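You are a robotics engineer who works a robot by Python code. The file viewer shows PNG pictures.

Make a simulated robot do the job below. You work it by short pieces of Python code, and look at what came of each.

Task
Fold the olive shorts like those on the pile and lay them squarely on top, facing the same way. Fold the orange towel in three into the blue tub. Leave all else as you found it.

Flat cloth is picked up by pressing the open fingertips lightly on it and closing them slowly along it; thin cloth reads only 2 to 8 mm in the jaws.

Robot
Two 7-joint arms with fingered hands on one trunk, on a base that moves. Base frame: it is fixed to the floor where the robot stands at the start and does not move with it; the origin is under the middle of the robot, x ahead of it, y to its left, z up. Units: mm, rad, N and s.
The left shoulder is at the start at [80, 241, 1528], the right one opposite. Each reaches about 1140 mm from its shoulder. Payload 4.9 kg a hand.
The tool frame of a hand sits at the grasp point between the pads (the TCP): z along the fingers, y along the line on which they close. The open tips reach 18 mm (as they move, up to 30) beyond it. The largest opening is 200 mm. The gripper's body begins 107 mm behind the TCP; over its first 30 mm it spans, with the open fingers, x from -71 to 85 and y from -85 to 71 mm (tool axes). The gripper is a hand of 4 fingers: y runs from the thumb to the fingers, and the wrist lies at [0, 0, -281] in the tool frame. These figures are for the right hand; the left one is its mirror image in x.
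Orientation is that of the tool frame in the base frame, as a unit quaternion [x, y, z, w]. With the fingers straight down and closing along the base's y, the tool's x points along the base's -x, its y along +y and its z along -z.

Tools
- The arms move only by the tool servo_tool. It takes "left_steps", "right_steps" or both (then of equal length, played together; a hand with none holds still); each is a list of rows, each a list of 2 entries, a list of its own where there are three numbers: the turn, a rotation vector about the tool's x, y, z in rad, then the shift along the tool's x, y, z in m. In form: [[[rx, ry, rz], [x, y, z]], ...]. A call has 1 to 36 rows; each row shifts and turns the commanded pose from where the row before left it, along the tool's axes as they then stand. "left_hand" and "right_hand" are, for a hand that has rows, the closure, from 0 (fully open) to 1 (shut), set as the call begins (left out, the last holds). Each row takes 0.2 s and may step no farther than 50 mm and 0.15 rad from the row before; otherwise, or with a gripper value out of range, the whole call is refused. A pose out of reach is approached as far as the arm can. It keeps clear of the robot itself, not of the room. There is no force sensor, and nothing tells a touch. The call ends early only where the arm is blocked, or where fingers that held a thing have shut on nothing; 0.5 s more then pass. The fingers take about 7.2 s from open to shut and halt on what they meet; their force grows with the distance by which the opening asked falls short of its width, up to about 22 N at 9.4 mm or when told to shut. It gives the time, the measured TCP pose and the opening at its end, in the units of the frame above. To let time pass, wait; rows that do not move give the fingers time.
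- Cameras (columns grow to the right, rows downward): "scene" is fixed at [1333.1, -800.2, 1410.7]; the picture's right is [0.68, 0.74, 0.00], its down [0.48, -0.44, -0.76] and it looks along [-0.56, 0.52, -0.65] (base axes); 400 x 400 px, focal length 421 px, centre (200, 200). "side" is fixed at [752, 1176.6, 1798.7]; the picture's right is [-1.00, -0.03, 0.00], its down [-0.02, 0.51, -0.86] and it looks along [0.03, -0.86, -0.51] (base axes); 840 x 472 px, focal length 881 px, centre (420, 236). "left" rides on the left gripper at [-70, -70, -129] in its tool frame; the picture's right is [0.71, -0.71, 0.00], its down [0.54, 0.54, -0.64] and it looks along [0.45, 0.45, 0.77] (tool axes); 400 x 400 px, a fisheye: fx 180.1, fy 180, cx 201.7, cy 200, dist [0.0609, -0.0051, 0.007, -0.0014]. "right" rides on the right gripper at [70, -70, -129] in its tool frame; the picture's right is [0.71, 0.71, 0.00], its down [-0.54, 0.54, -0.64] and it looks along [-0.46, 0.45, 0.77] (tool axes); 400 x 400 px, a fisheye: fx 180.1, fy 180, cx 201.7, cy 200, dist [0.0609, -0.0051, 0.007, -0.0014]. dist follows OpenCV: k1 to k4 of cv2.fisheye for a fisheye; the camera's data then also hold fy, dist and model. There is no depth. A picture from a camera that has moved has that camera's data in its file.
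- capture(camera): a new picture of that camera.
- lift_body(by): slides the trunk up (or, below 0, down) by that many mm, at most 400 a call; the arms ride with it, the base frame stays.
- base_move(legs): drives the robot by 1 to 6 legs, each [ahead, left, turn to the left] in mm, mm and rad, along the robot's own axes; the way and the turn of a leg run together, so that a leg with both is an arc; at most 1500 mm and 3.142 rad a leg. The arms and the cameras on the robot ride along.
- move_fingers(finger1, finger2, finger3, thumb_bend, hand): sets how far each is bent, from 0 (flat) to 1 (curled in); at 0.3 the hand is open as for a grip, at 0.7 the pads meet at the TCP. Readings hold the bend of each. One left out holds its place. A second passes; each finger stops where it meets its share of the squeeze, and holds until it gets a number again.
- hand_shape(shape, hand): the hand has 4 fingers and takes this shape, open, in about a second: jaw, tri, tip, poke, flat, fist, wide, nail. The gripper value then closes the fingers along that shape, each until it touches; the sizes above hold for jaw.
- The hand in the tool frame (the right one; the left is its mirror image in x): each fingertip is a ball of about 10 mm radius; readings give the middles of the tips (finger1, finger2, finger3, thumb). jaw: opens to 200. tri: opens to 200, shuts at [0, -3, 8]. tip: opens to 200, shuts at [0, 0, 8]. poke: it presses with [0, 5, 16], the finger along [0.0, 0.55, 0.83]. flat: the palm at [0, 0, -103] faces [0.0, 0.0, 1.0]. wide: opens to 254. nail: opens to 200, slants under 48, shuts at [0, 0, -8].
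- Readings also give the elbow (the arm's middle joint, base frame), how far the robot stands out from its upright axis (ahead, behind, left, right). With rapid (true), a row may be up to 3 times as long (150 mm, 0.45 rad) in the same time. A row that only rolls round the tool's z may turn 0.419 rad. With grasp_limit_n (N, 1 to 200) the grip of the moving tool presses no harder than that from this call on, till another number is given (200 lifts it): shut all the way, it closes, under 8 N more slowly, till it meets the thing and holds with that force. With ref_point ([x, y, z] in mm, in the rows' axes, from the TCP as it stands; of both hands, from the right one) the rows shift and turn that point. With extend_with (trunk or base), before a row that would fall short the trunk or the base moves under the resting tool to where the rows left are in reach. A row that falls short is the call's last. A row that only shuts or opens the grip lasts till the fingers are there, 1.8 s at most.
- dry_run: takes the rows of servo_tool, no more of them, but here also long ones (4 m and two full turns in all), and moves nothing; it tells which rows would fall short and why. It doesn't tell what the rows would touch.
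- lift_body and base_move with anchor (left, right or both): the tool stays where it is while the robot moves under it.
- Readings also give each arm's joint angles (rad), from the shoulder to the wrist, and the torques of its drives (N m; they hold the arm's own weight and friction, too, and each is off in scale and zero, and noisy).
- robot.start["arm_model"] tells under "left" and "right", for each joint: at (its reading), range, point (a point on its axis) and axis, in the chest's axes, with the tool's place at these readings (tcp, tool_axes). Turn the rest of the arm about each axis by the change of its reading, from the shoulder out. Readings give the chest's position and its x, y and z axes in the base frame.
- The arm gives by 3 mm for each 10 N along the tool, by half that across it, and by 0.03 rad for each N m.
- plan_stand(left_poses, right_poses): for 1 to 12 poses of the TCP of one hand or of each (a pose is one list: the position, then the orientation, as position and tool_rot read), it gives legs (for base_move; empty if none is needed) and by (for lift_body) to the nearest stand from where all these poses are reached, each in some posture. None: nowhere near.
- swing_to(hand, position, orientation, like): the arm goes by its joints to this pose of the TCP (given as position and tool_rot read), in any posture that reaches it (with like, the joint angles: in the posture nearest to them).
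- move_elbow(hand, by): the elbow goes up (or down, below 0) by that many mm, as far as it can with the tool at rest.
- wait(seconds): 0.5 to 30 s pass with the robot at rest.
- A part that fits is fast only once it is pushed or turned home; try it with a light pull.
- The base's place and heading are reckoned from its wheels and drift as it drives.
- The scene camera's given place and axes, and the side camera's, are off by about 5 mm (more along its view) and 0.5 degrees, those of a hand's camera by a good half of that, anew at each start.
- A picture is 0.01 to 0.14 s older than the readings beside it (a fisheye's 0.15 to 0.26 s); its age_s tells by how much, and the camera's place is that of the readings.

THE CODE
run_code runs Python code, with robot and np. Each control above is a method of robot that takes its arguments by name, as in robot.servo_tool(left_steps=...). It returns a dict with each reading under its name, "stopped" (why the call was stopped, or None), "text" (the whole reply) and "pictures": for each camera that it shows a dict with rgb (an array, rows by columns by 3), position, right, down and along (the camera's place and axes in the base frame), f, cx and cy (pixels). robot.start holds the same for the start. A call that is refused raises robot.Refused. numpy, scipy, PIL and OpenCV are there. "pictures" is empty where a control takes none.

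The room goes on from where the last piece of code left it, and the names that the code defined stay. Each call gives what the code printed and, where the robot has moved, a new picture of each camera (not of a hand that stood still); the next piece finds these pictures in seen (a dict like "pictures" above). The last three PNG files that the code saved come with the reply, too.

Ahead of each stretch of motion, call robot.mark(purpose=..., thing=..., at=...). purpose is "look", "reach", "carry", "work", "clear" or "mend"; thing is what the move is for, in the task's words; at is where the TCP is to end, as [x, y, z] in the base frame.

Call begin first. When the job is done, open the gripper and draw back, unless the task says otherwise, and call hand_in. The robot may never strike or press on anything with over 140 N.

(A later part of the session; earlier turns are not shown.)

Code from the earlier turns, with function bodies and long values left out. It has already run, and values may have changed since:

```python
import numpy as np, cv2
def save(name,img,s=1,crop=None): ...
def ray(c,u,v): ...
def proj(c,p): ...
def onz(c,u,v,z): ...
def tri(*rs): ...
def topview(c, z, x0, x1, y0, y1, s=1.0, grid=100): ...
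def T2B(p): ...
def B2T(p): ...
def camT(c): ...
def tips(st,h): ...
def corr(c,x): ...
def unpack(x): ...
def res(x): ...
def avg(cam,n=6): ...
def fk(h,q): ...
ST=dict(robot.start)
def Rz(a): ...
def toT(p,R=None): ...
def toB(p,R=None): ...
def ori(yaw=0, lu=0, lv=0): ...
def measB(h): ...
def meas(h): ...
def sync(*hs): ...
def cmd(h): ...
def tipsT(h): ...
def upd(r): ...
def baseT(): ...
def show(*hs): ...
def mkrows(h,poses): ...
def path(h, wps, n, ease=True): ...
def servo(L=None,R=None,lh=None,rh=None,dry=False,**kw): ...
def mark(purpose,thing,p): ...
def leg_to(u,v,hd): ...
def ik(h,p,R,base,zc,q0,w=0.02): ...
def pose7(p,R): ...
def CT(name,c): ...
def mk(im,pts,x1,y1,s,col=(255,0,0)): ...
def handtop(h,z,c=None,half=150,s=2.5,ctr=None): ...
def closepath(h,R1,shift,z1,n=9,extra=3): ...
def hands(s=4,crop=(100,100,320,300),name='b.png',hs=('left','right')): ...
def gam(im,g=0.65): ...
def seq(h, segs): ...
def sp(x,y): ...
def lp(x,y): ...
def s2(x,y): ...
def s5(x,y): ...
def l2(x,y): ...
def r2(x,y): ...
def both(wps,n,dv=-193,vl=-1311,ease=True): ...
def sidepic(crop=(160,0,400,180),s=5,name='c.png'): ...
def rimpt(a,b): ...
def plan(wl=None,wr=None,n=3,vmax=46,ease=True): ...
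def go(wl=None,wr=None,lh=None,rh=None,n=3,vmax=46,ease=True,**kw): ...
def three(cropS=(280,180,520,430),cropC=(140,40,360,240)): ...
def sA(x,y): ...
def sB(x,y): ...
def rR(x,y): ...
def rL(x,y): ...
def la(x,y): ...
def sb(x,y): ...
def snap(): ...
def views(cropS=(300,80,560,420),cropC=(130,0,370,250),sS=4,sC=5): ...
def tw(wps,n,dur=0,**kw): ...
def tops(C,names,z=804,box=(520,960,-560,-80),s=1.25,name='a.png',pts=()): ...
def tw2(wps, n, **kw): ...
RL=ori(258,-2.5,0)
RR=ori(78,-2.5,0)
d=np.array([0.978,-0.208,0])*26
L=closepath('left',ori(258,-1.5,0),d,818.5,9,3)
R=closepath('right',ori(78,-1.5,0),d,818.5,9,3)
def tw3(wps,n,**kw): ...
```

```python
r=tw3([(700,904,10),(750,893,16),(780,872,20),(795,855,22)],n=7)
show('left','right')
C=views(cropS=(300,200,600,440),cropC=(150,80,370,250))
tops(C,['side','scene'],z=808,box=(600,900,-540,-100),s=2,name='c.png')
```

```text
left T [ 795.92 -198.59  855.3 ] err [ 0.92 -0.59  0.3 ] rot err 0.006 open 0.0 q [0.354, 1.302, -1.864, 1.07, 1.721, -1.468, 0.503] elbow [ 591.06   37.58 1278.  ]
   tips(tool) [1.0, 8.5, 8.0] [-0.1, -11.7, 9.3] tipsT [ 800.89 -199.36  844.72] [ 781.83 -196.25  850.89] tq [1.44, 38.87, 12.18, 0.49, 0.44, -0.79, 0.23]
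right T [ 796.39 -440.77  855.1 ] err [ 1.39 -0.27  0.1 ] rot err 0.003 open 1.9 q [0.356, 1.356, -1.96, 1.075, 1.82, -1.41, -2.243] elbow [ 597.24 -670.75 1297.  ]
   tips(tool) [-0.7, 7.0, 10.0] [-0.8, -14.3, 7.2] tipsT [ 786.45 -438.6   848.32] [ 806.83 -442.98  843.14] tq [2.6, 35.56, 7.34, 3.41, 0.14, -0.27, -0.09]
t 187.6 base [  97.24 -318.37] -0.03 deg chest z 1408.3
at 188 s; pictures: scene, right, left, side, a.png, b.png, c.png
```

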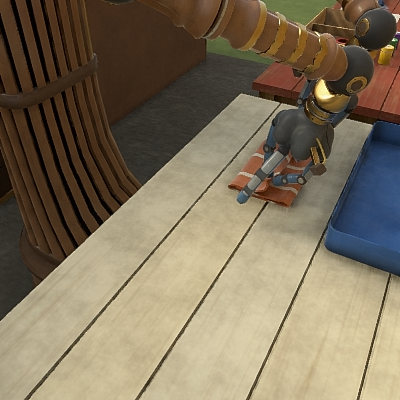

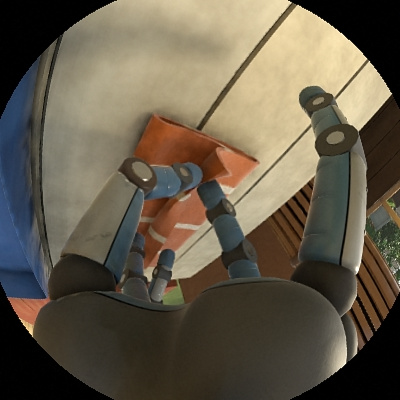

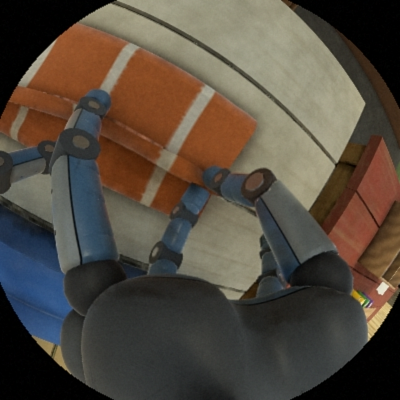

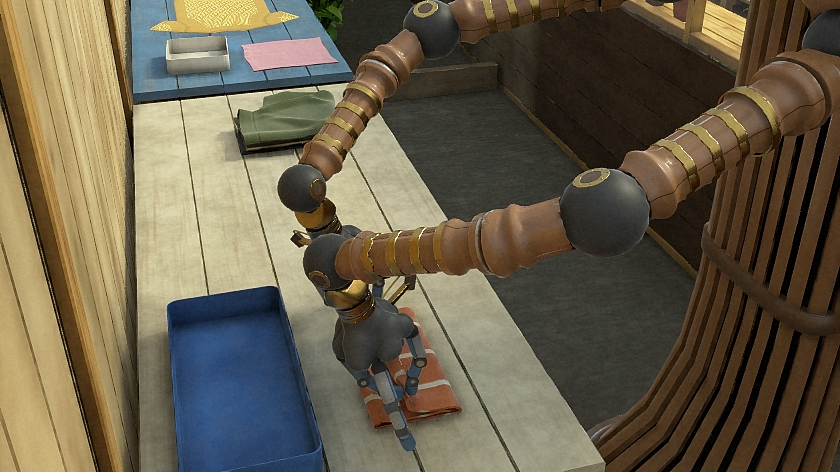

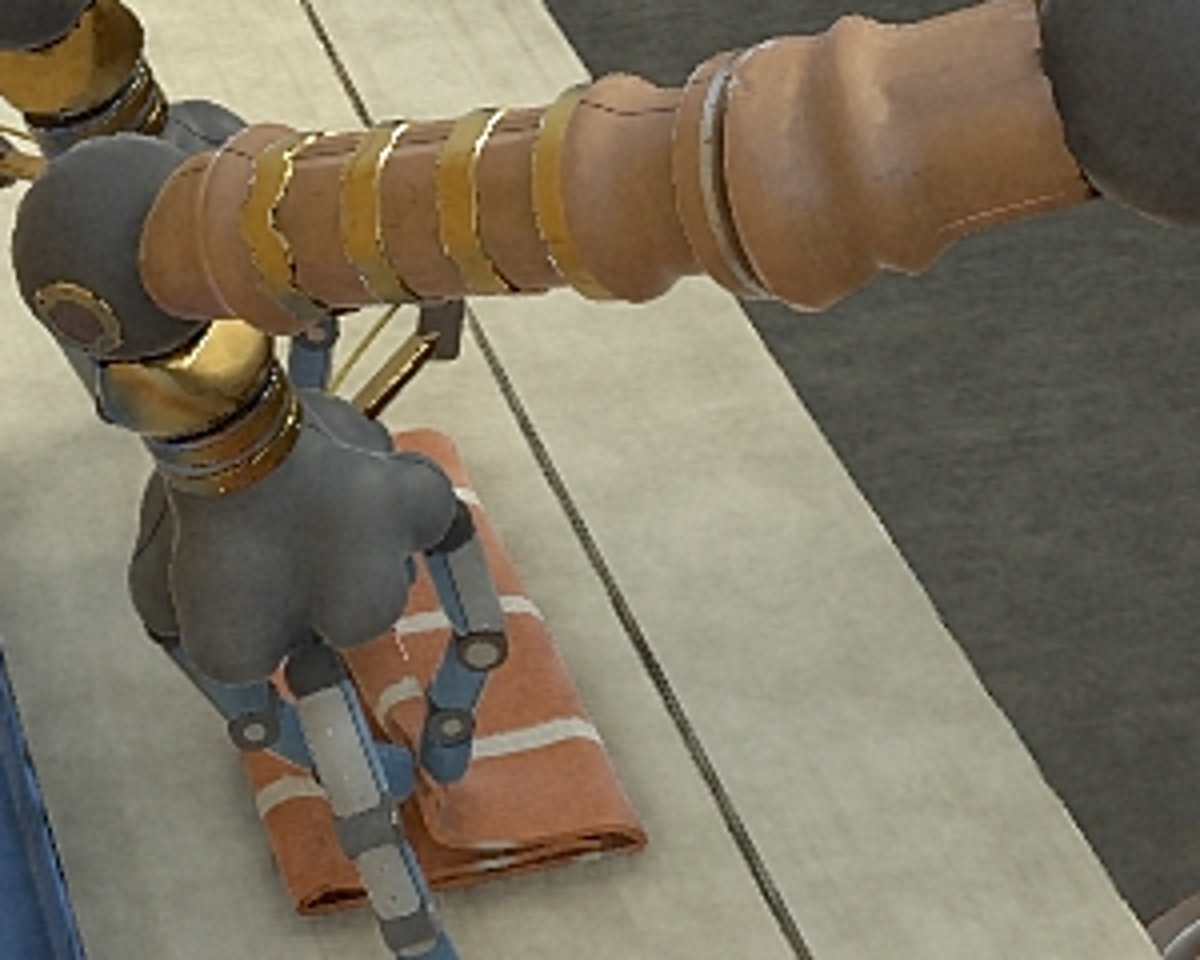

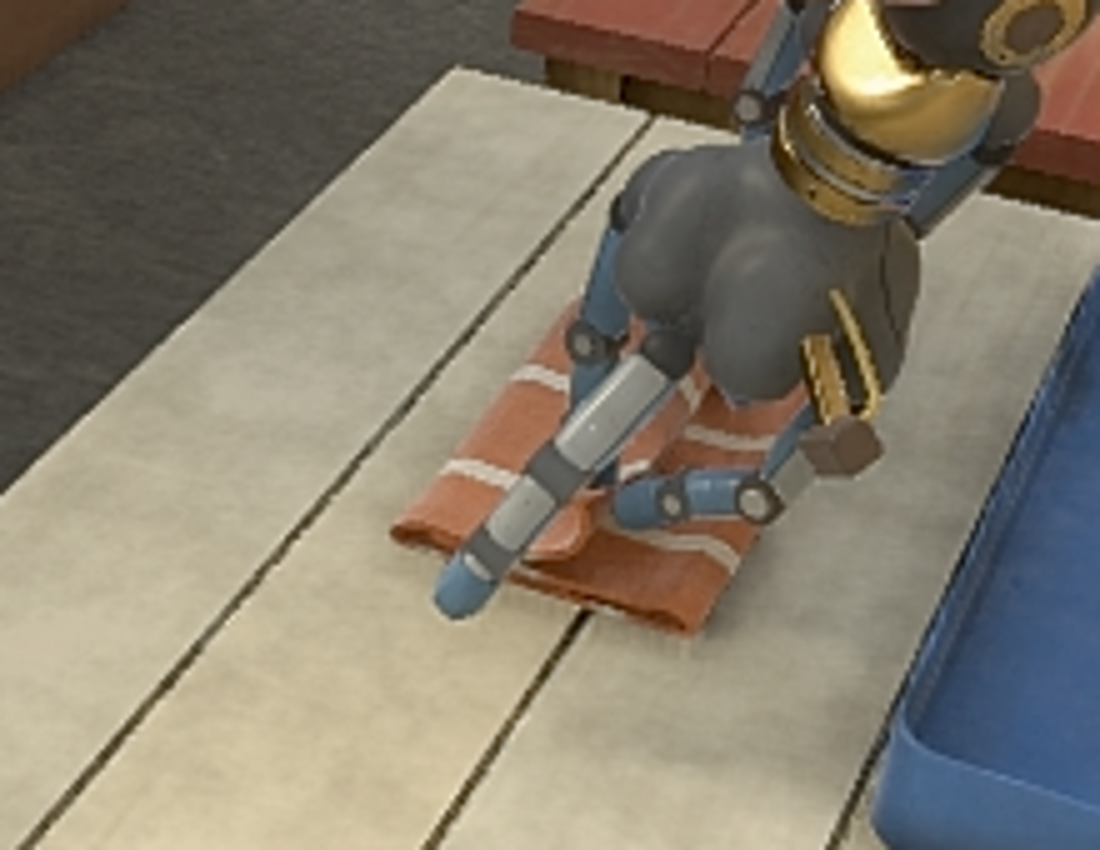

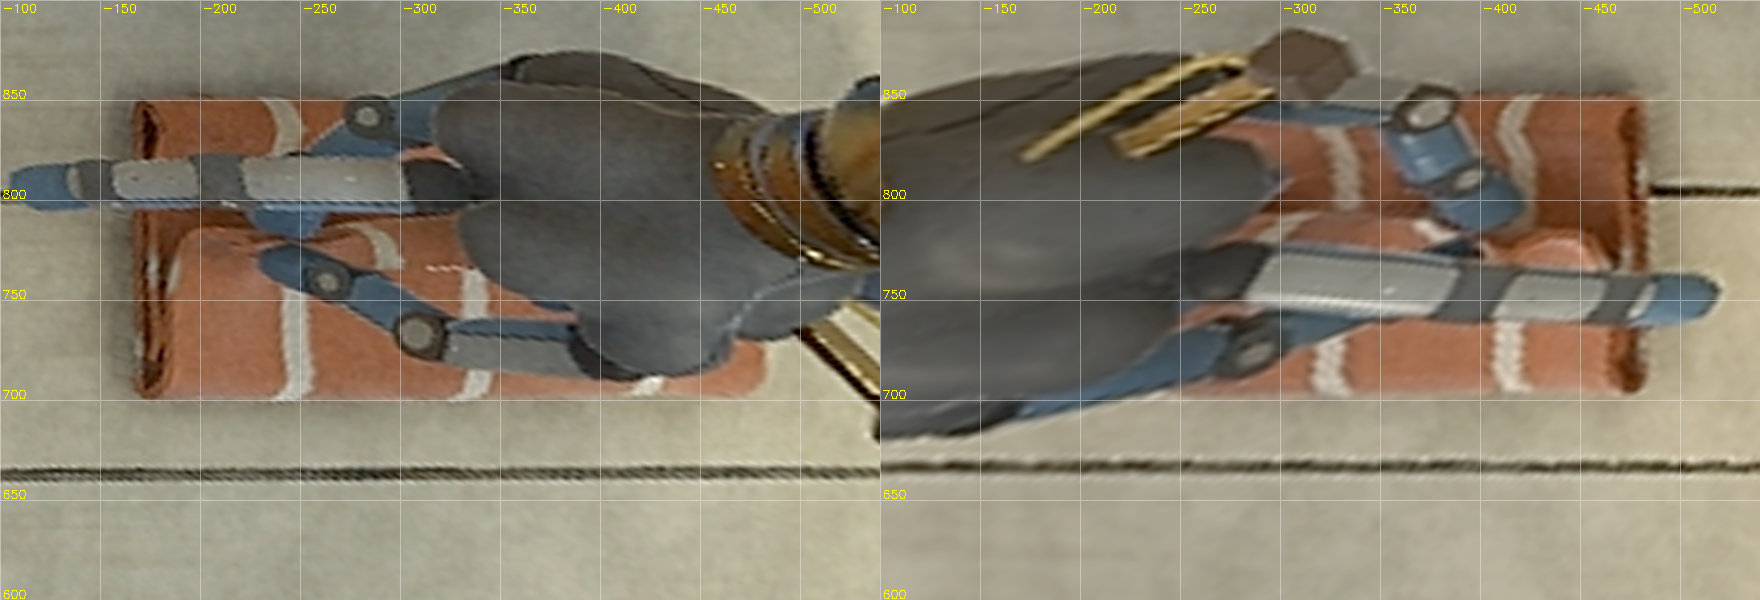

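```python
r=tw3([(813,852,23)],n=3)
c,C=snap()
tops(C,['side','scene'],z=808,box=(600,900,-540,-100),s=2,name='a.png')
save('c.png',gam(np.hstack([c['left']['rgb'],c['right']['rgb']]),0.8),2.2)
print({k:v for k,v in ST.items() if 'bend' in k or 'finger' in k})
```

```text
{'left_bend': [0.26, 0.7, 0.26, 0.7], 'left_fingertips': [[-115.7, -0.5, 5.8], [1.0, 8.5, 8.0], [114.9, -0.3, 5.7], [-0.1, -11.7, 9.3]], 'right_bend': [0.26, 0.7, 0.26, 0.67], 'right_fingertips': [[116.3, 1.2, 6.3], [-0.7, 7.0, 10.0], [-116.2, 0.4, 5.8], [-0.8, -14.3, 7.2]]}
at 190 s; pictures: scene, right, left, side, a.png, c.png
```

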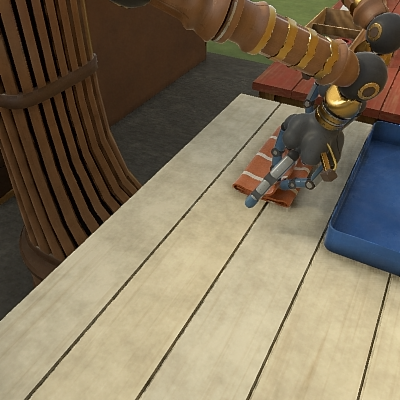

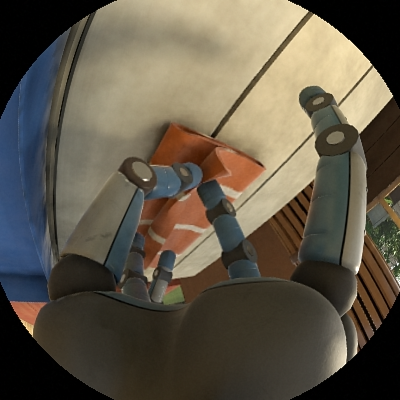

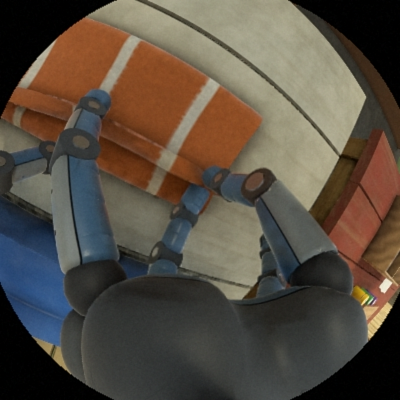

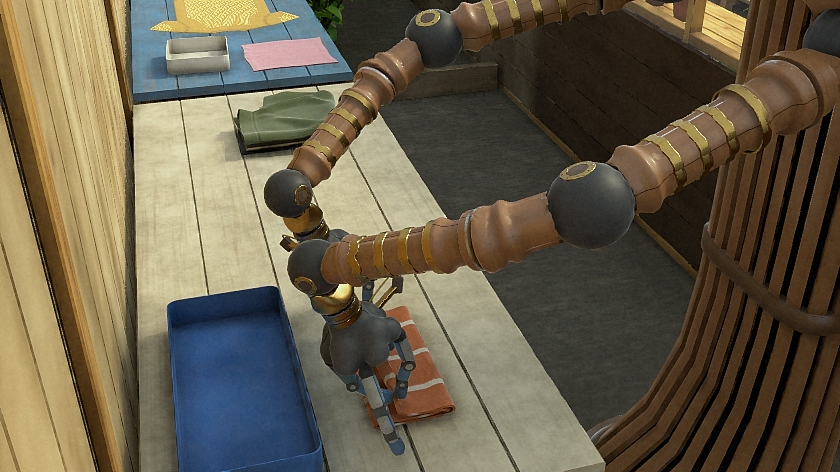

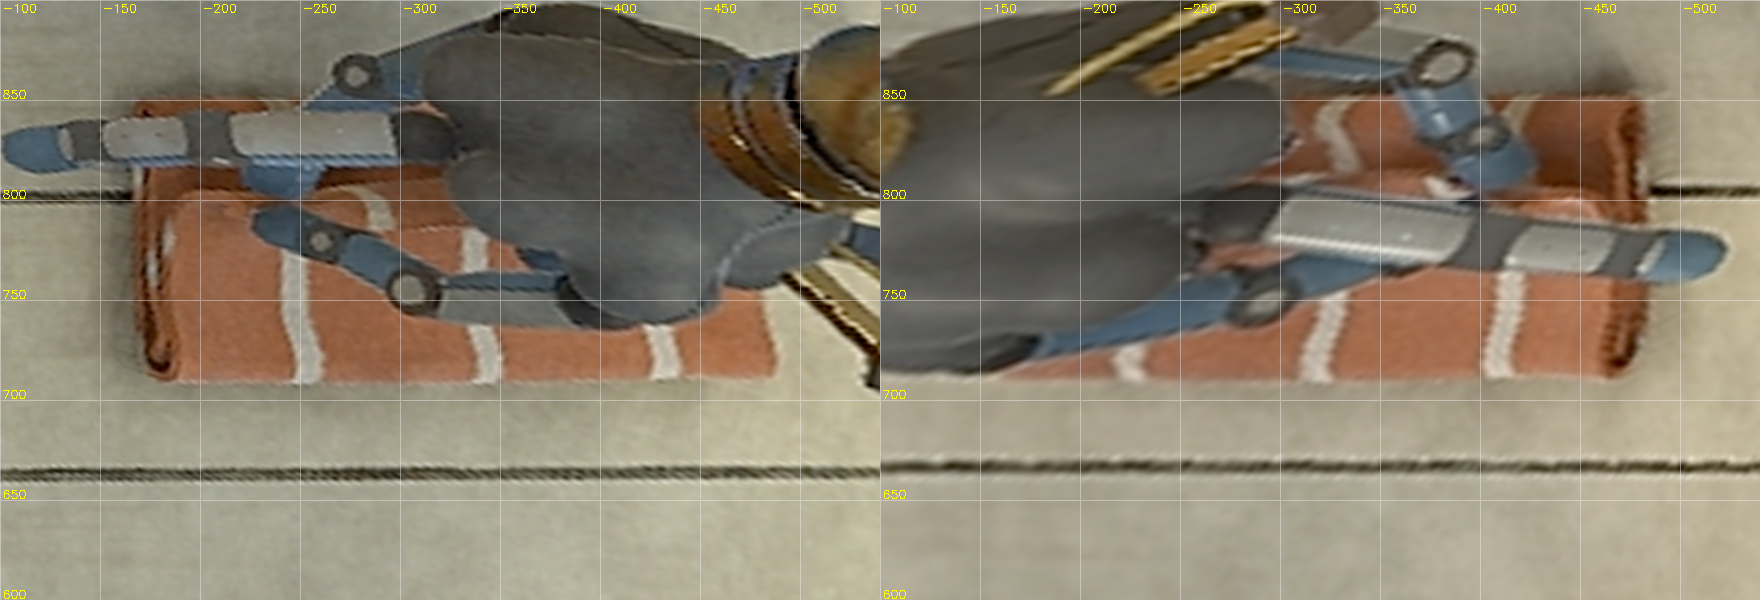

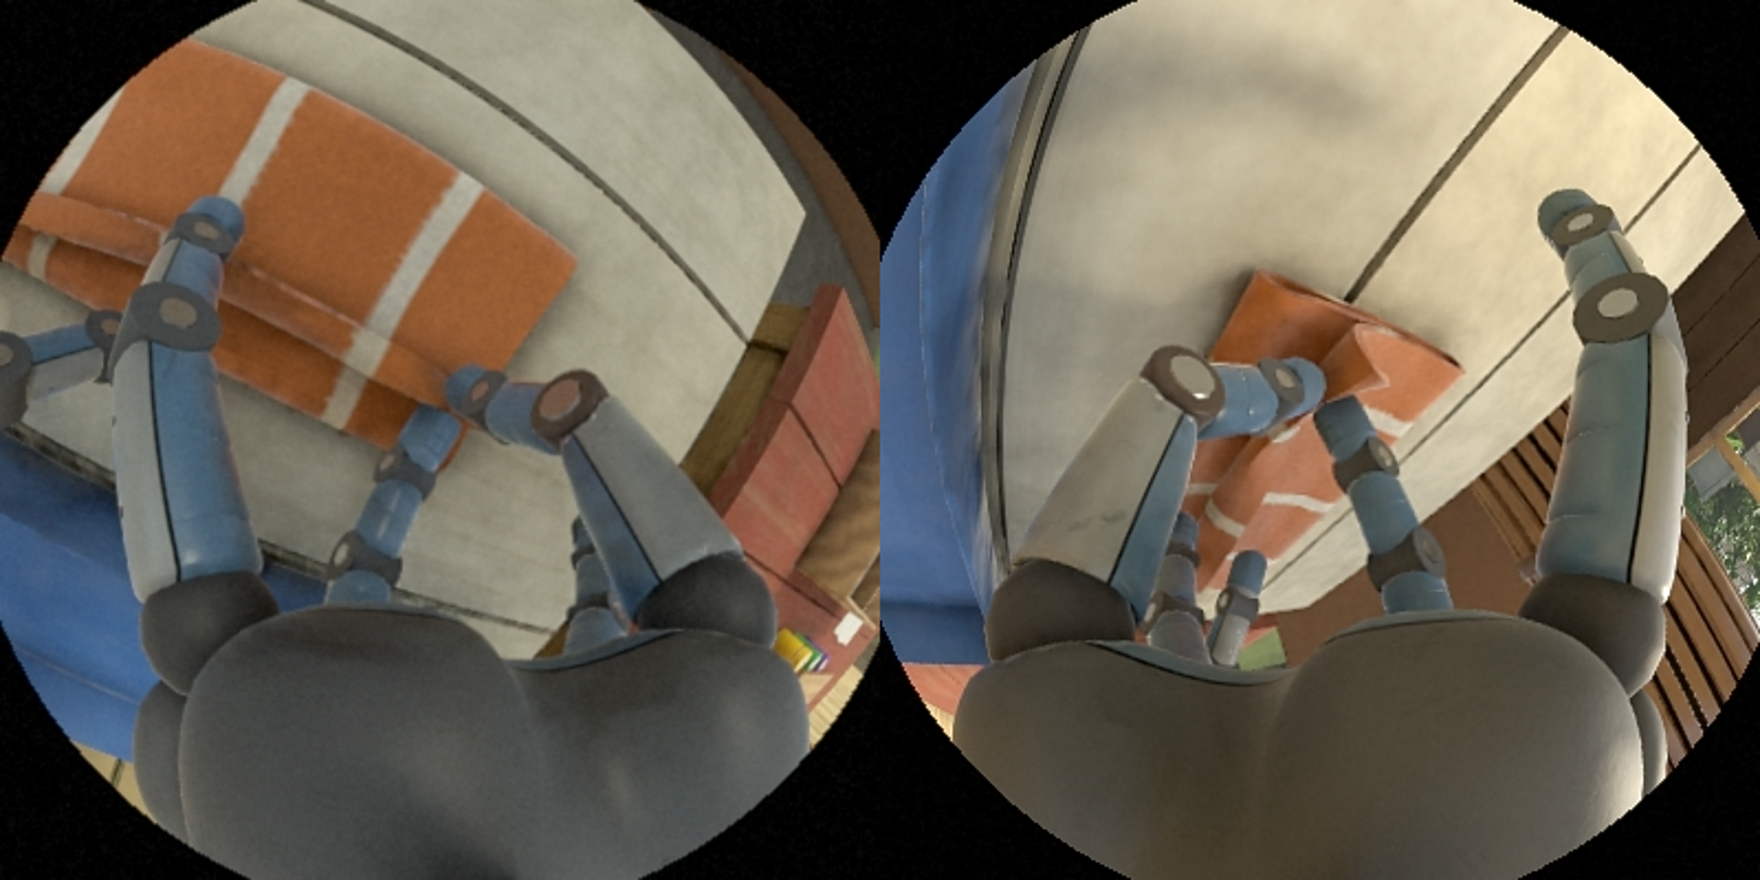

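```python
mark('clear','orange towel',(822,-198,905))
wp=[(813,853,23,2),(815,858,22,3),(824,876,16,2),(824,905,6,2)]
L=seq('left',[((u,-198,z),ori(258,pt,0),n) for u,z,pt,n in wp]); R=seq('right',[((u,-440.5,z),ori(78,pt,0),n) for u,z,pt,n in wp])
r=servo(L,R,0.66,0.66)
show('left','right')
C=views(cropS=(300,200,600,440),cropC=(150,80,370,250))
print({k:v for k,v in ST.items() if 'bend' in k or 'finger' in k})
```

```text
left T [ 824.5  -198.15  905.9 ] err [ 0.5  -0.15  0.9 ] rot err 0.005 open 67.6 q [0.469, 1.429, -1.897, 1.381, 1.569, -1.283, 0.71] elbow [ 586.24   91.59 1332.  ]
   tips(tool) [-0.4, 43.8, 9.3] [0.2, -43.8, 7.7] tipsT [ 866.1  -207.68  892.34] [ 781.16 -188.77  902.55] tq [0.09, 36.64, 14.47, 0.13, 0.17, -0.36, 0.19]
right T [ 826.09 -440.79  905.4 ] err [ 2.09 -0.29  0.4 ] rot err 0.005 open 67.5 q [0.463, 1.491, -1.979, 1.381, 1.648, -1.216, -2.023] elbow [ 591.89 -720.47 1356.  ]
   tips(tool) [-0.6, 44.1, 8.1] [0.0, -43.3, 8.2] tipsT [ 782.49 -430.99  901.68] [ 867.38 -449.89  892.97] tq [0.61, 33.31, 8.68, 2.58, 0.08, 0.08, -0.12]
t 192.5 base [  97.15 -318.34] -0.03 deg chest z 1408.1
{'left_bend': [0.0, 0.56, 0.0, 0.56], 'left_fingertips': [[-146.8, -0.2, -13.2], [-0.4, 43.8, 9.3], [144.2, 0.1, -11.1], [0.2, -43.8, 7.7]], 'right_bend': [0.0, 0.56, 0.0, 0.57], 'right_fingertips': [[146.3, 0.6, -12.7], [-0.6, 44.1, 8.1], [-146.2, 0.3, -12.2], [0.0, -43.3, 8.2]]}
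at 193 s; pictures: scene, right, left, side, a.png, b.png, c.png
```

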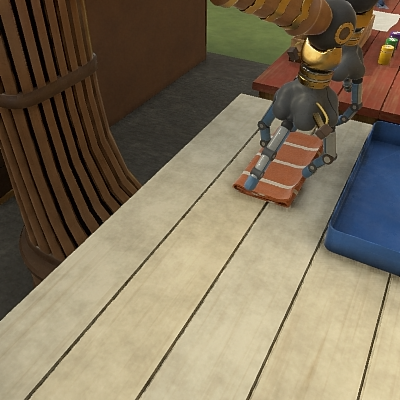

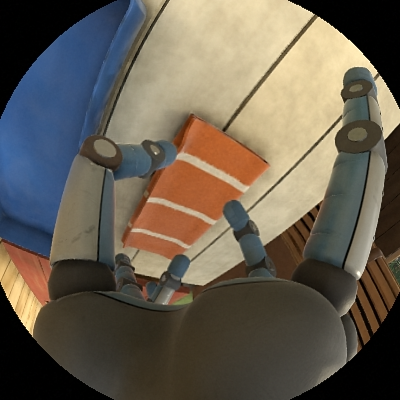

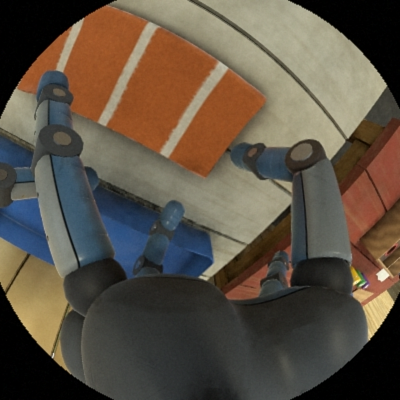

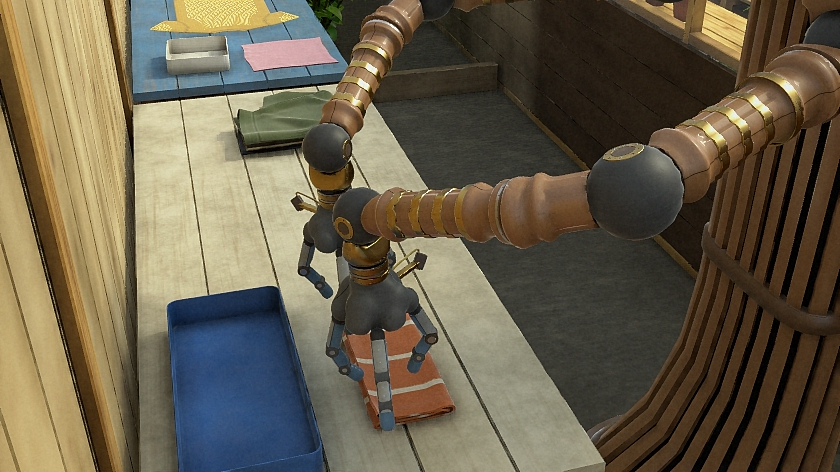

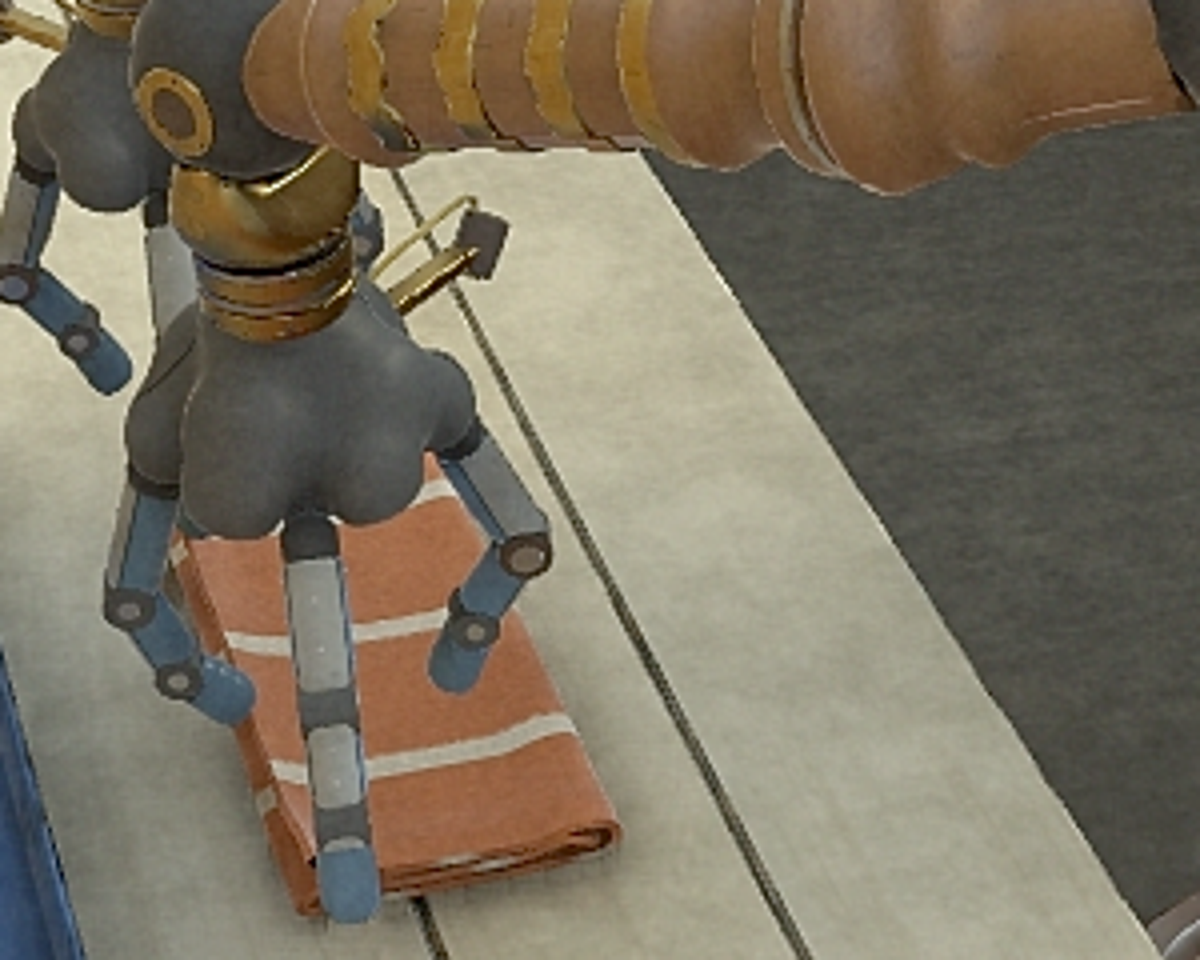

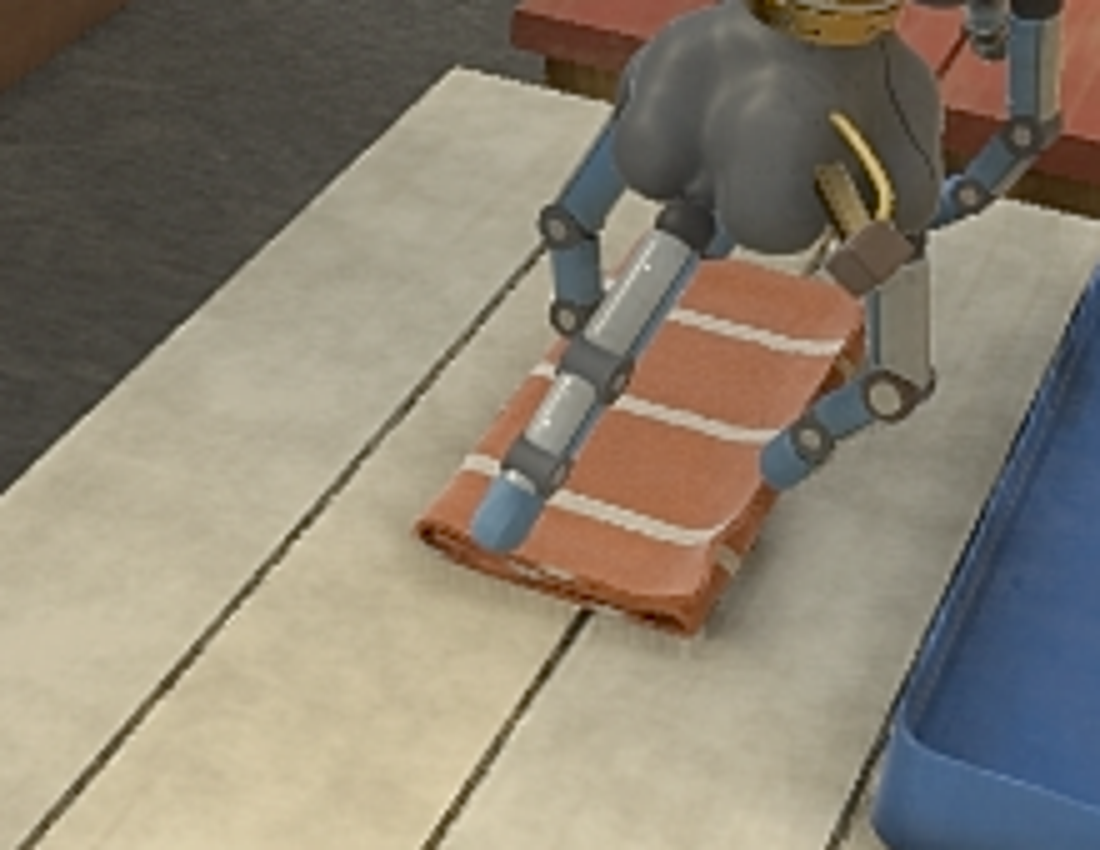

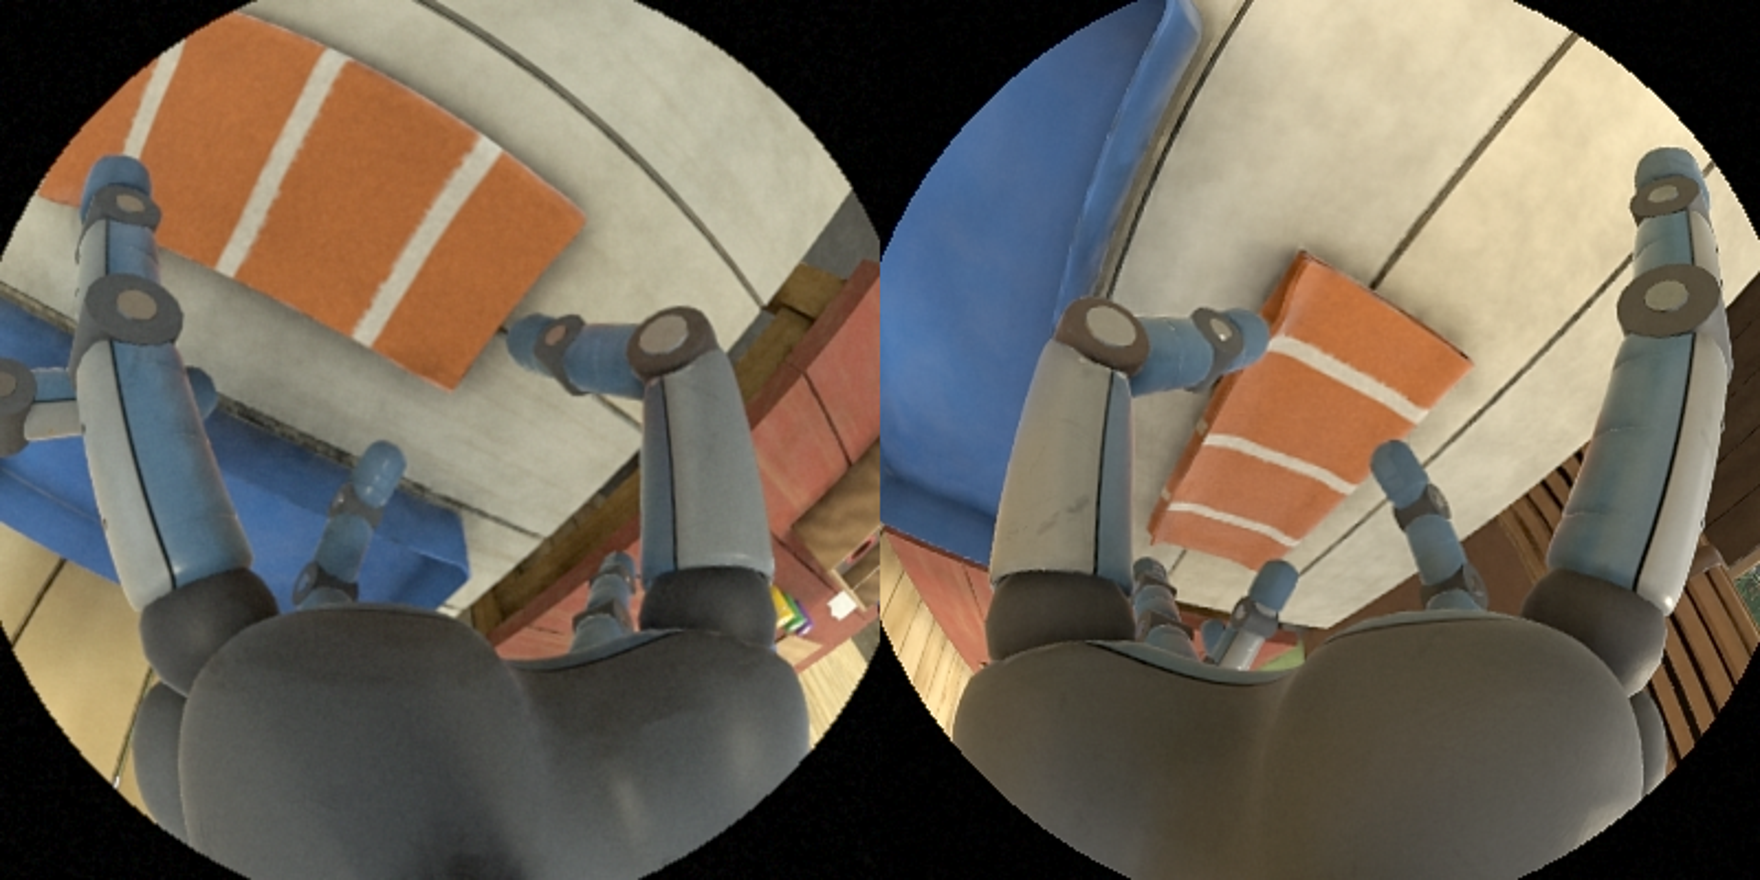

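```python
tops(C,['left','right'],z=812,box=(660,900,-540,-100),s=2,name='a.png')
tops(C,['side','scene'],z=857,box=(880,1260,-600,-20),s=1.5,name='b.png')
tops(C,['side','scene'],z=805,box=(660,1260,-600,-20),s=1.5,name='c.png')
for base in (97,150,180,200,230):
  for zc in (1408,):
    out=[]
    for h,p,R in (('left',(779,-200,819),ori(180,0,7)),('right',(779,-440,819),ori(0,0,-7)),('left',(1053,-215,870),ori(180,0,7)),('right',(1053,-410,870),ori(0,0,-7)),('left',(1053,-215,930),ori(180,0,7))):
        q,e,el=ik(h,p,R,(base,-318,0),zc,np.array(ST[h+'_joint angles']))
        out.append((round(e,2),np.round(q,2).tolist()))
    print(base,zc); [print('   ',o) for o in out]
```

```text
97 1408
    (np.float64(0.0), [0.57, 1.35, -2.05, 1.51, 1.43, -0.99, -0.56])
    (np.float64(0.0), [0.62, 1.29, -1.98, 1.51, 1.37, -1.06, -0.59])
    (np.float64(4.21), [-0.03, 1.3, -1.88, 0.19, 1.94, -1.13, -1.38])
    (np.float64(4.27), [-0.04, 1.3, -1.93, 0.19, 1.99, -1.13, -1.38])
    (np.float64(3.05), [-0.03, 1.36, -1.85, 0.19, 1.92, -1.23, -1.38])
150 1408
    (np.float64(0.0), [0.61, 1.4, -2.12, 1.68, 1.37, -0.94, -0.42])
    (np.float64(0.0), [0.72, 1.22, -1.96, 1.68, 1.23, -1.14, -0.5])
    (np.float64(0.43), [-0.03, 1.28, -1.73, 0.19, 1.8, -1.22, -1.38])
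    (np.float64(0.49), [-0.04, 1.28, -1.81, 0.19, 1.88, -1.21, -1.37])
    (np.float64(0.0), [0.12, 1.36, -1.7, 0.5, 1.7, -1.28, -1.2])
180 1408
    (np.float64(0.0), [0.62, 1.42, -2.16, 1.76, 1.32, -0.92, -0.33])
    (np.float64(0.0), [0.78, 1.18, -1.95, 1.76, 1.15, -1.19, -0.46])
    (np.float64(0.0), [0.19, 1.29, -1.75, 0.65, 1.65, -1.19, -1.12])
    (np.float64(0.0), [0.17, 1.34, -1.89, 0.64, 1.8, -1.14, -1.13])
    (np.float64(0.0), [0.25, 1.37, -1.74, 0.8, 1.65, -1.25, -1.04])
200 1408
    (np.float64(0.0), [0.63, 1.43, -2.19, 1.82, 1.29, -0.91, -0.27])
    (np.float64(0.0), [0.82, 1.15, -1.96, 1.82, 1.11, -1.23, -0.44])
    (np.float64(0.0), [0.27, 1.3, -1.78, 0.81, 1.62, -1.18, -1.02])
    (np.float64(0.0), [0.24, 1.36, -1.92, 0.81, 1.77, -1.11, -1.03])
    (np.float64(0.0), [0.32, 1.38, -1.76, 0.93, 1.63, -1.24, -0.96])
230 1408
    (np.float64(0.0), [0.64, 1.45, -2.23, 1.89, 1.23, -0.89, -0.19])
    (np.float64(0.0), [0.87, 1.11, -1.97, 1.9, 1.05, -1.27, -0.41])
    (np.float64(0.0), [0.35, 1.32, -1.82, 1.0, 1.59, -1.16, -0.91])
    (np.float64(0.0), [0.32, 1.39, -1.95, 1.0, 1.73, -1.08, -0.92])
    (np.float64(0.0), [0.39, 1.39, -1.79, 1.1, 1.61, -1.22, -0.86])
at 193 s; pictures: a.png, b.png, c.png
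```

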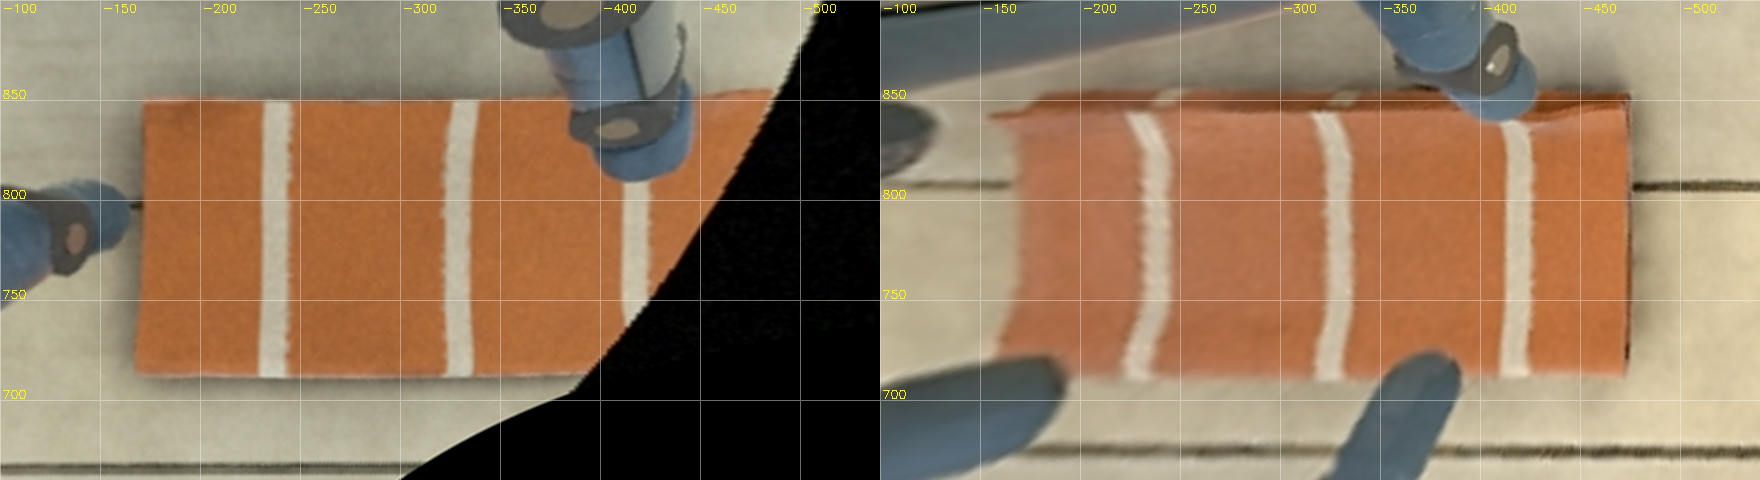

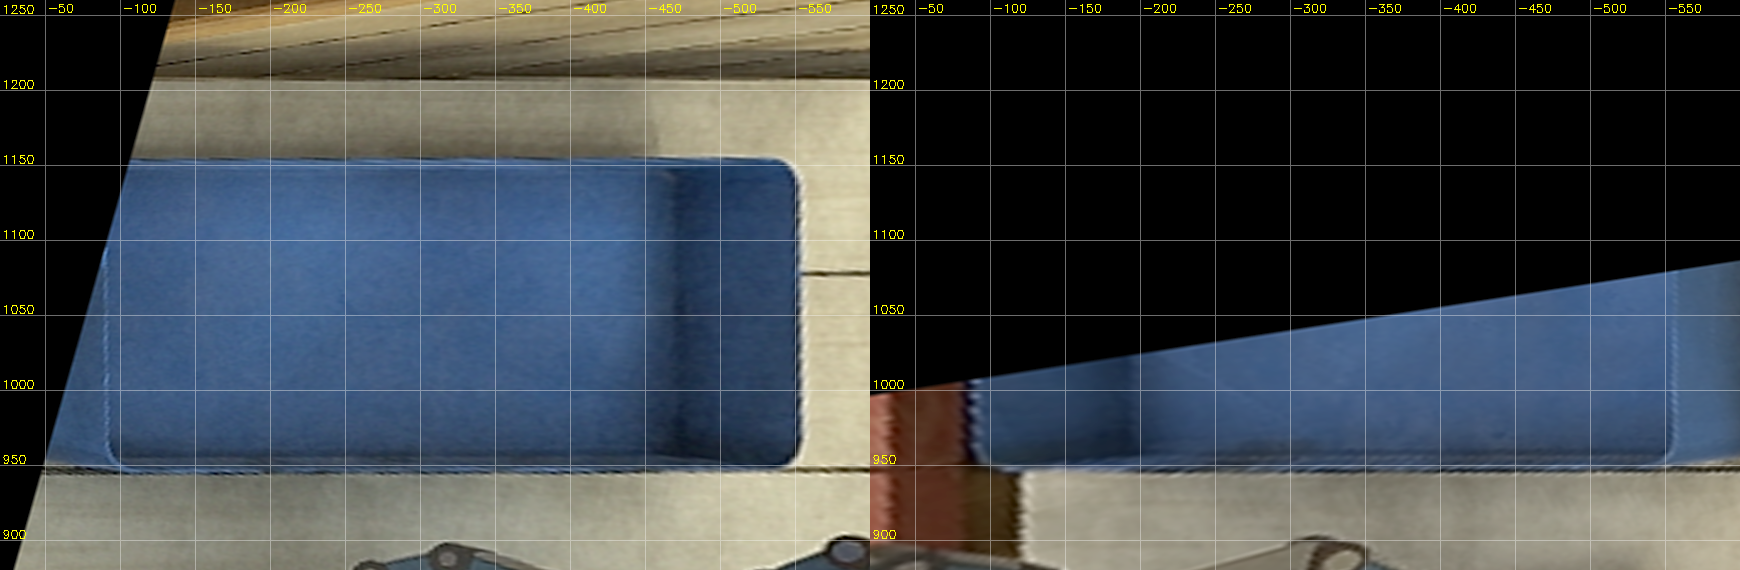

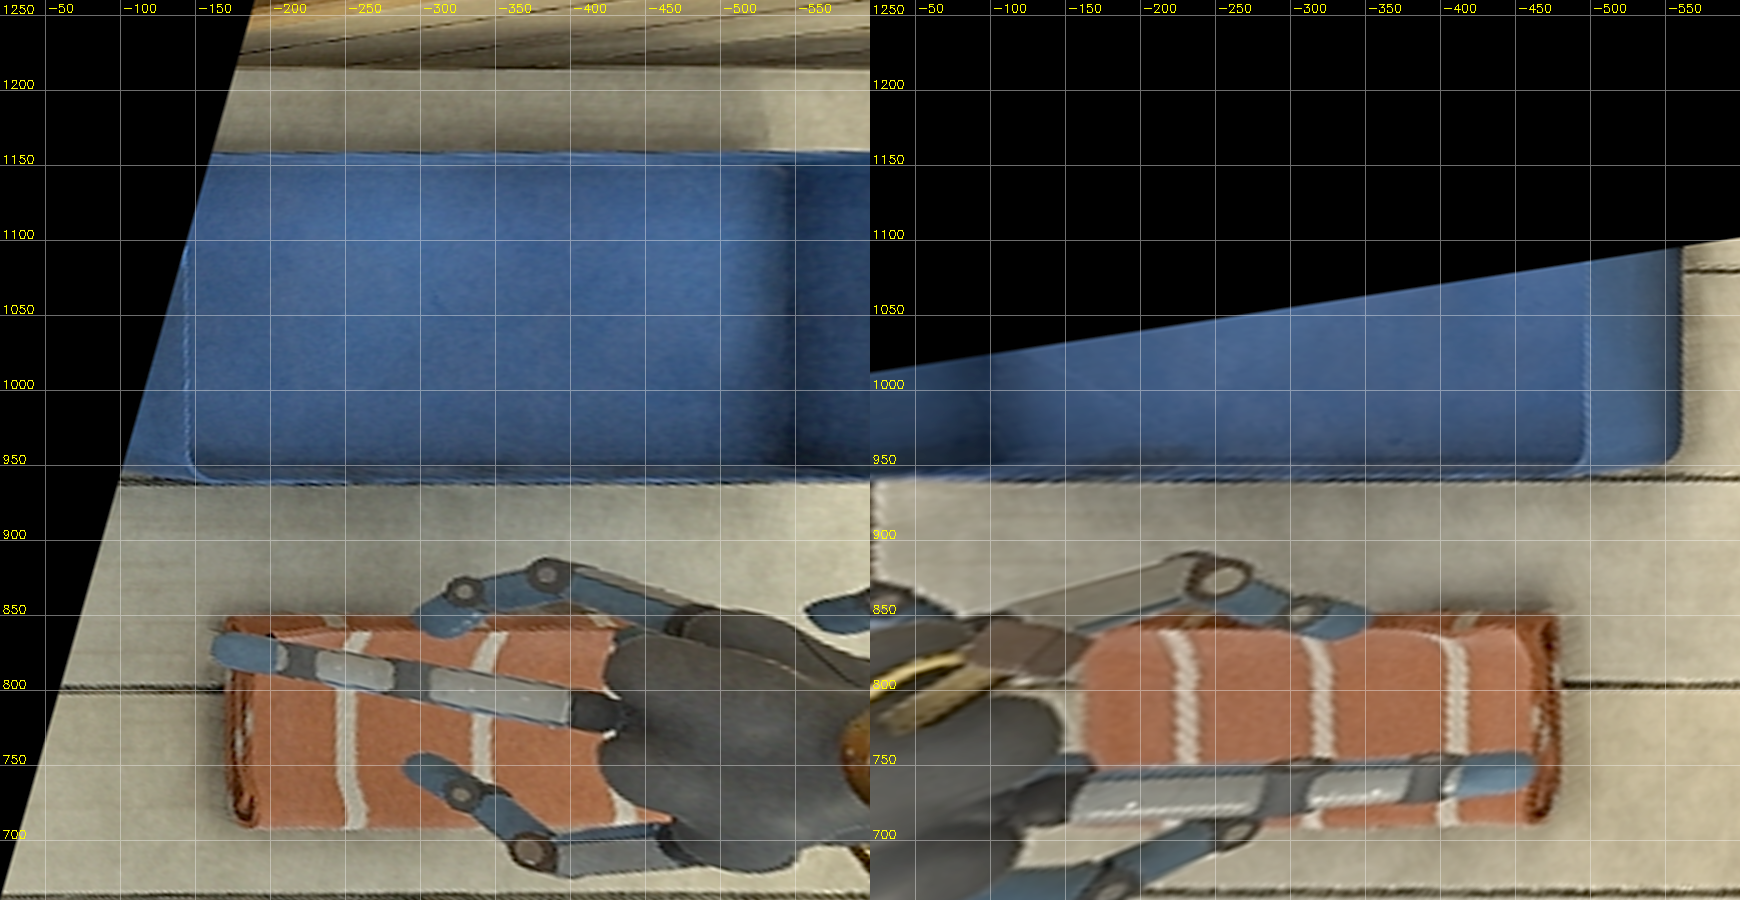

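```python
mark('reach','orange towel',(780,-195,820))
RL=ori(180,0,5.5); RR=ori(0,0,-5.5)
r=go([((790,-195,882),ori(205,1,4)),((780,-194,848),RL),((780,-194,820.3),RL)],
     [((790,-445,882),ori(25,1,-4)),((780,-446,848),RR),((780,-446,820.3),RR)],n=12)
show('left','right')
C=views(cropS=(300,200,600,440),cropC=(150,80,370,250))
```

```text
left T [ 780.27 -194.65  823.1 ] err [ 0.27 -0.65  2.8 ] rot err 0.003 open 68.4 q [0.579, 1.349, -2.021, 1.531, 1.395, -1.037, -0.539] elbow [ 558.19  132.02 1293.  ]
   tips(tool) [-0.4, 43.8, 9.3] [0.0, -43.2, 8.0] tipsT [ 780.01 -239.15  818.1 ] [ 780.16 -152.43  810.94] tq [1.41, 30.38, 10.6, 0.84, -0.07, -0.16, 0.19]
right T [ 782.27 -446.87  822.6 ] err [ 2.27 -0.87  2.3 ] rot err 0.006 open 68.1 q [0.574, 1.401, -2.084, 1.534, 1.445, -0.976, -0.539] elbow [ 564.93 -762.26 1313.  ]
   tips(tool) [1.7, 44.7, 8.0] [0.0, -43.3, 8.2] tipsT [ 780.73 -401.62  818.76] [ 782.19 -489.23  810.44] tq [-0.2, 26.58, 6.5, 4.16, -0.07, 0.63, -0.12]
t 195.6 base [  97.24 -318.37] -0.03 deg chest z 1408.3
at 196 s; pictures: scene, right, left, side, a.png, b.png, c.png
```

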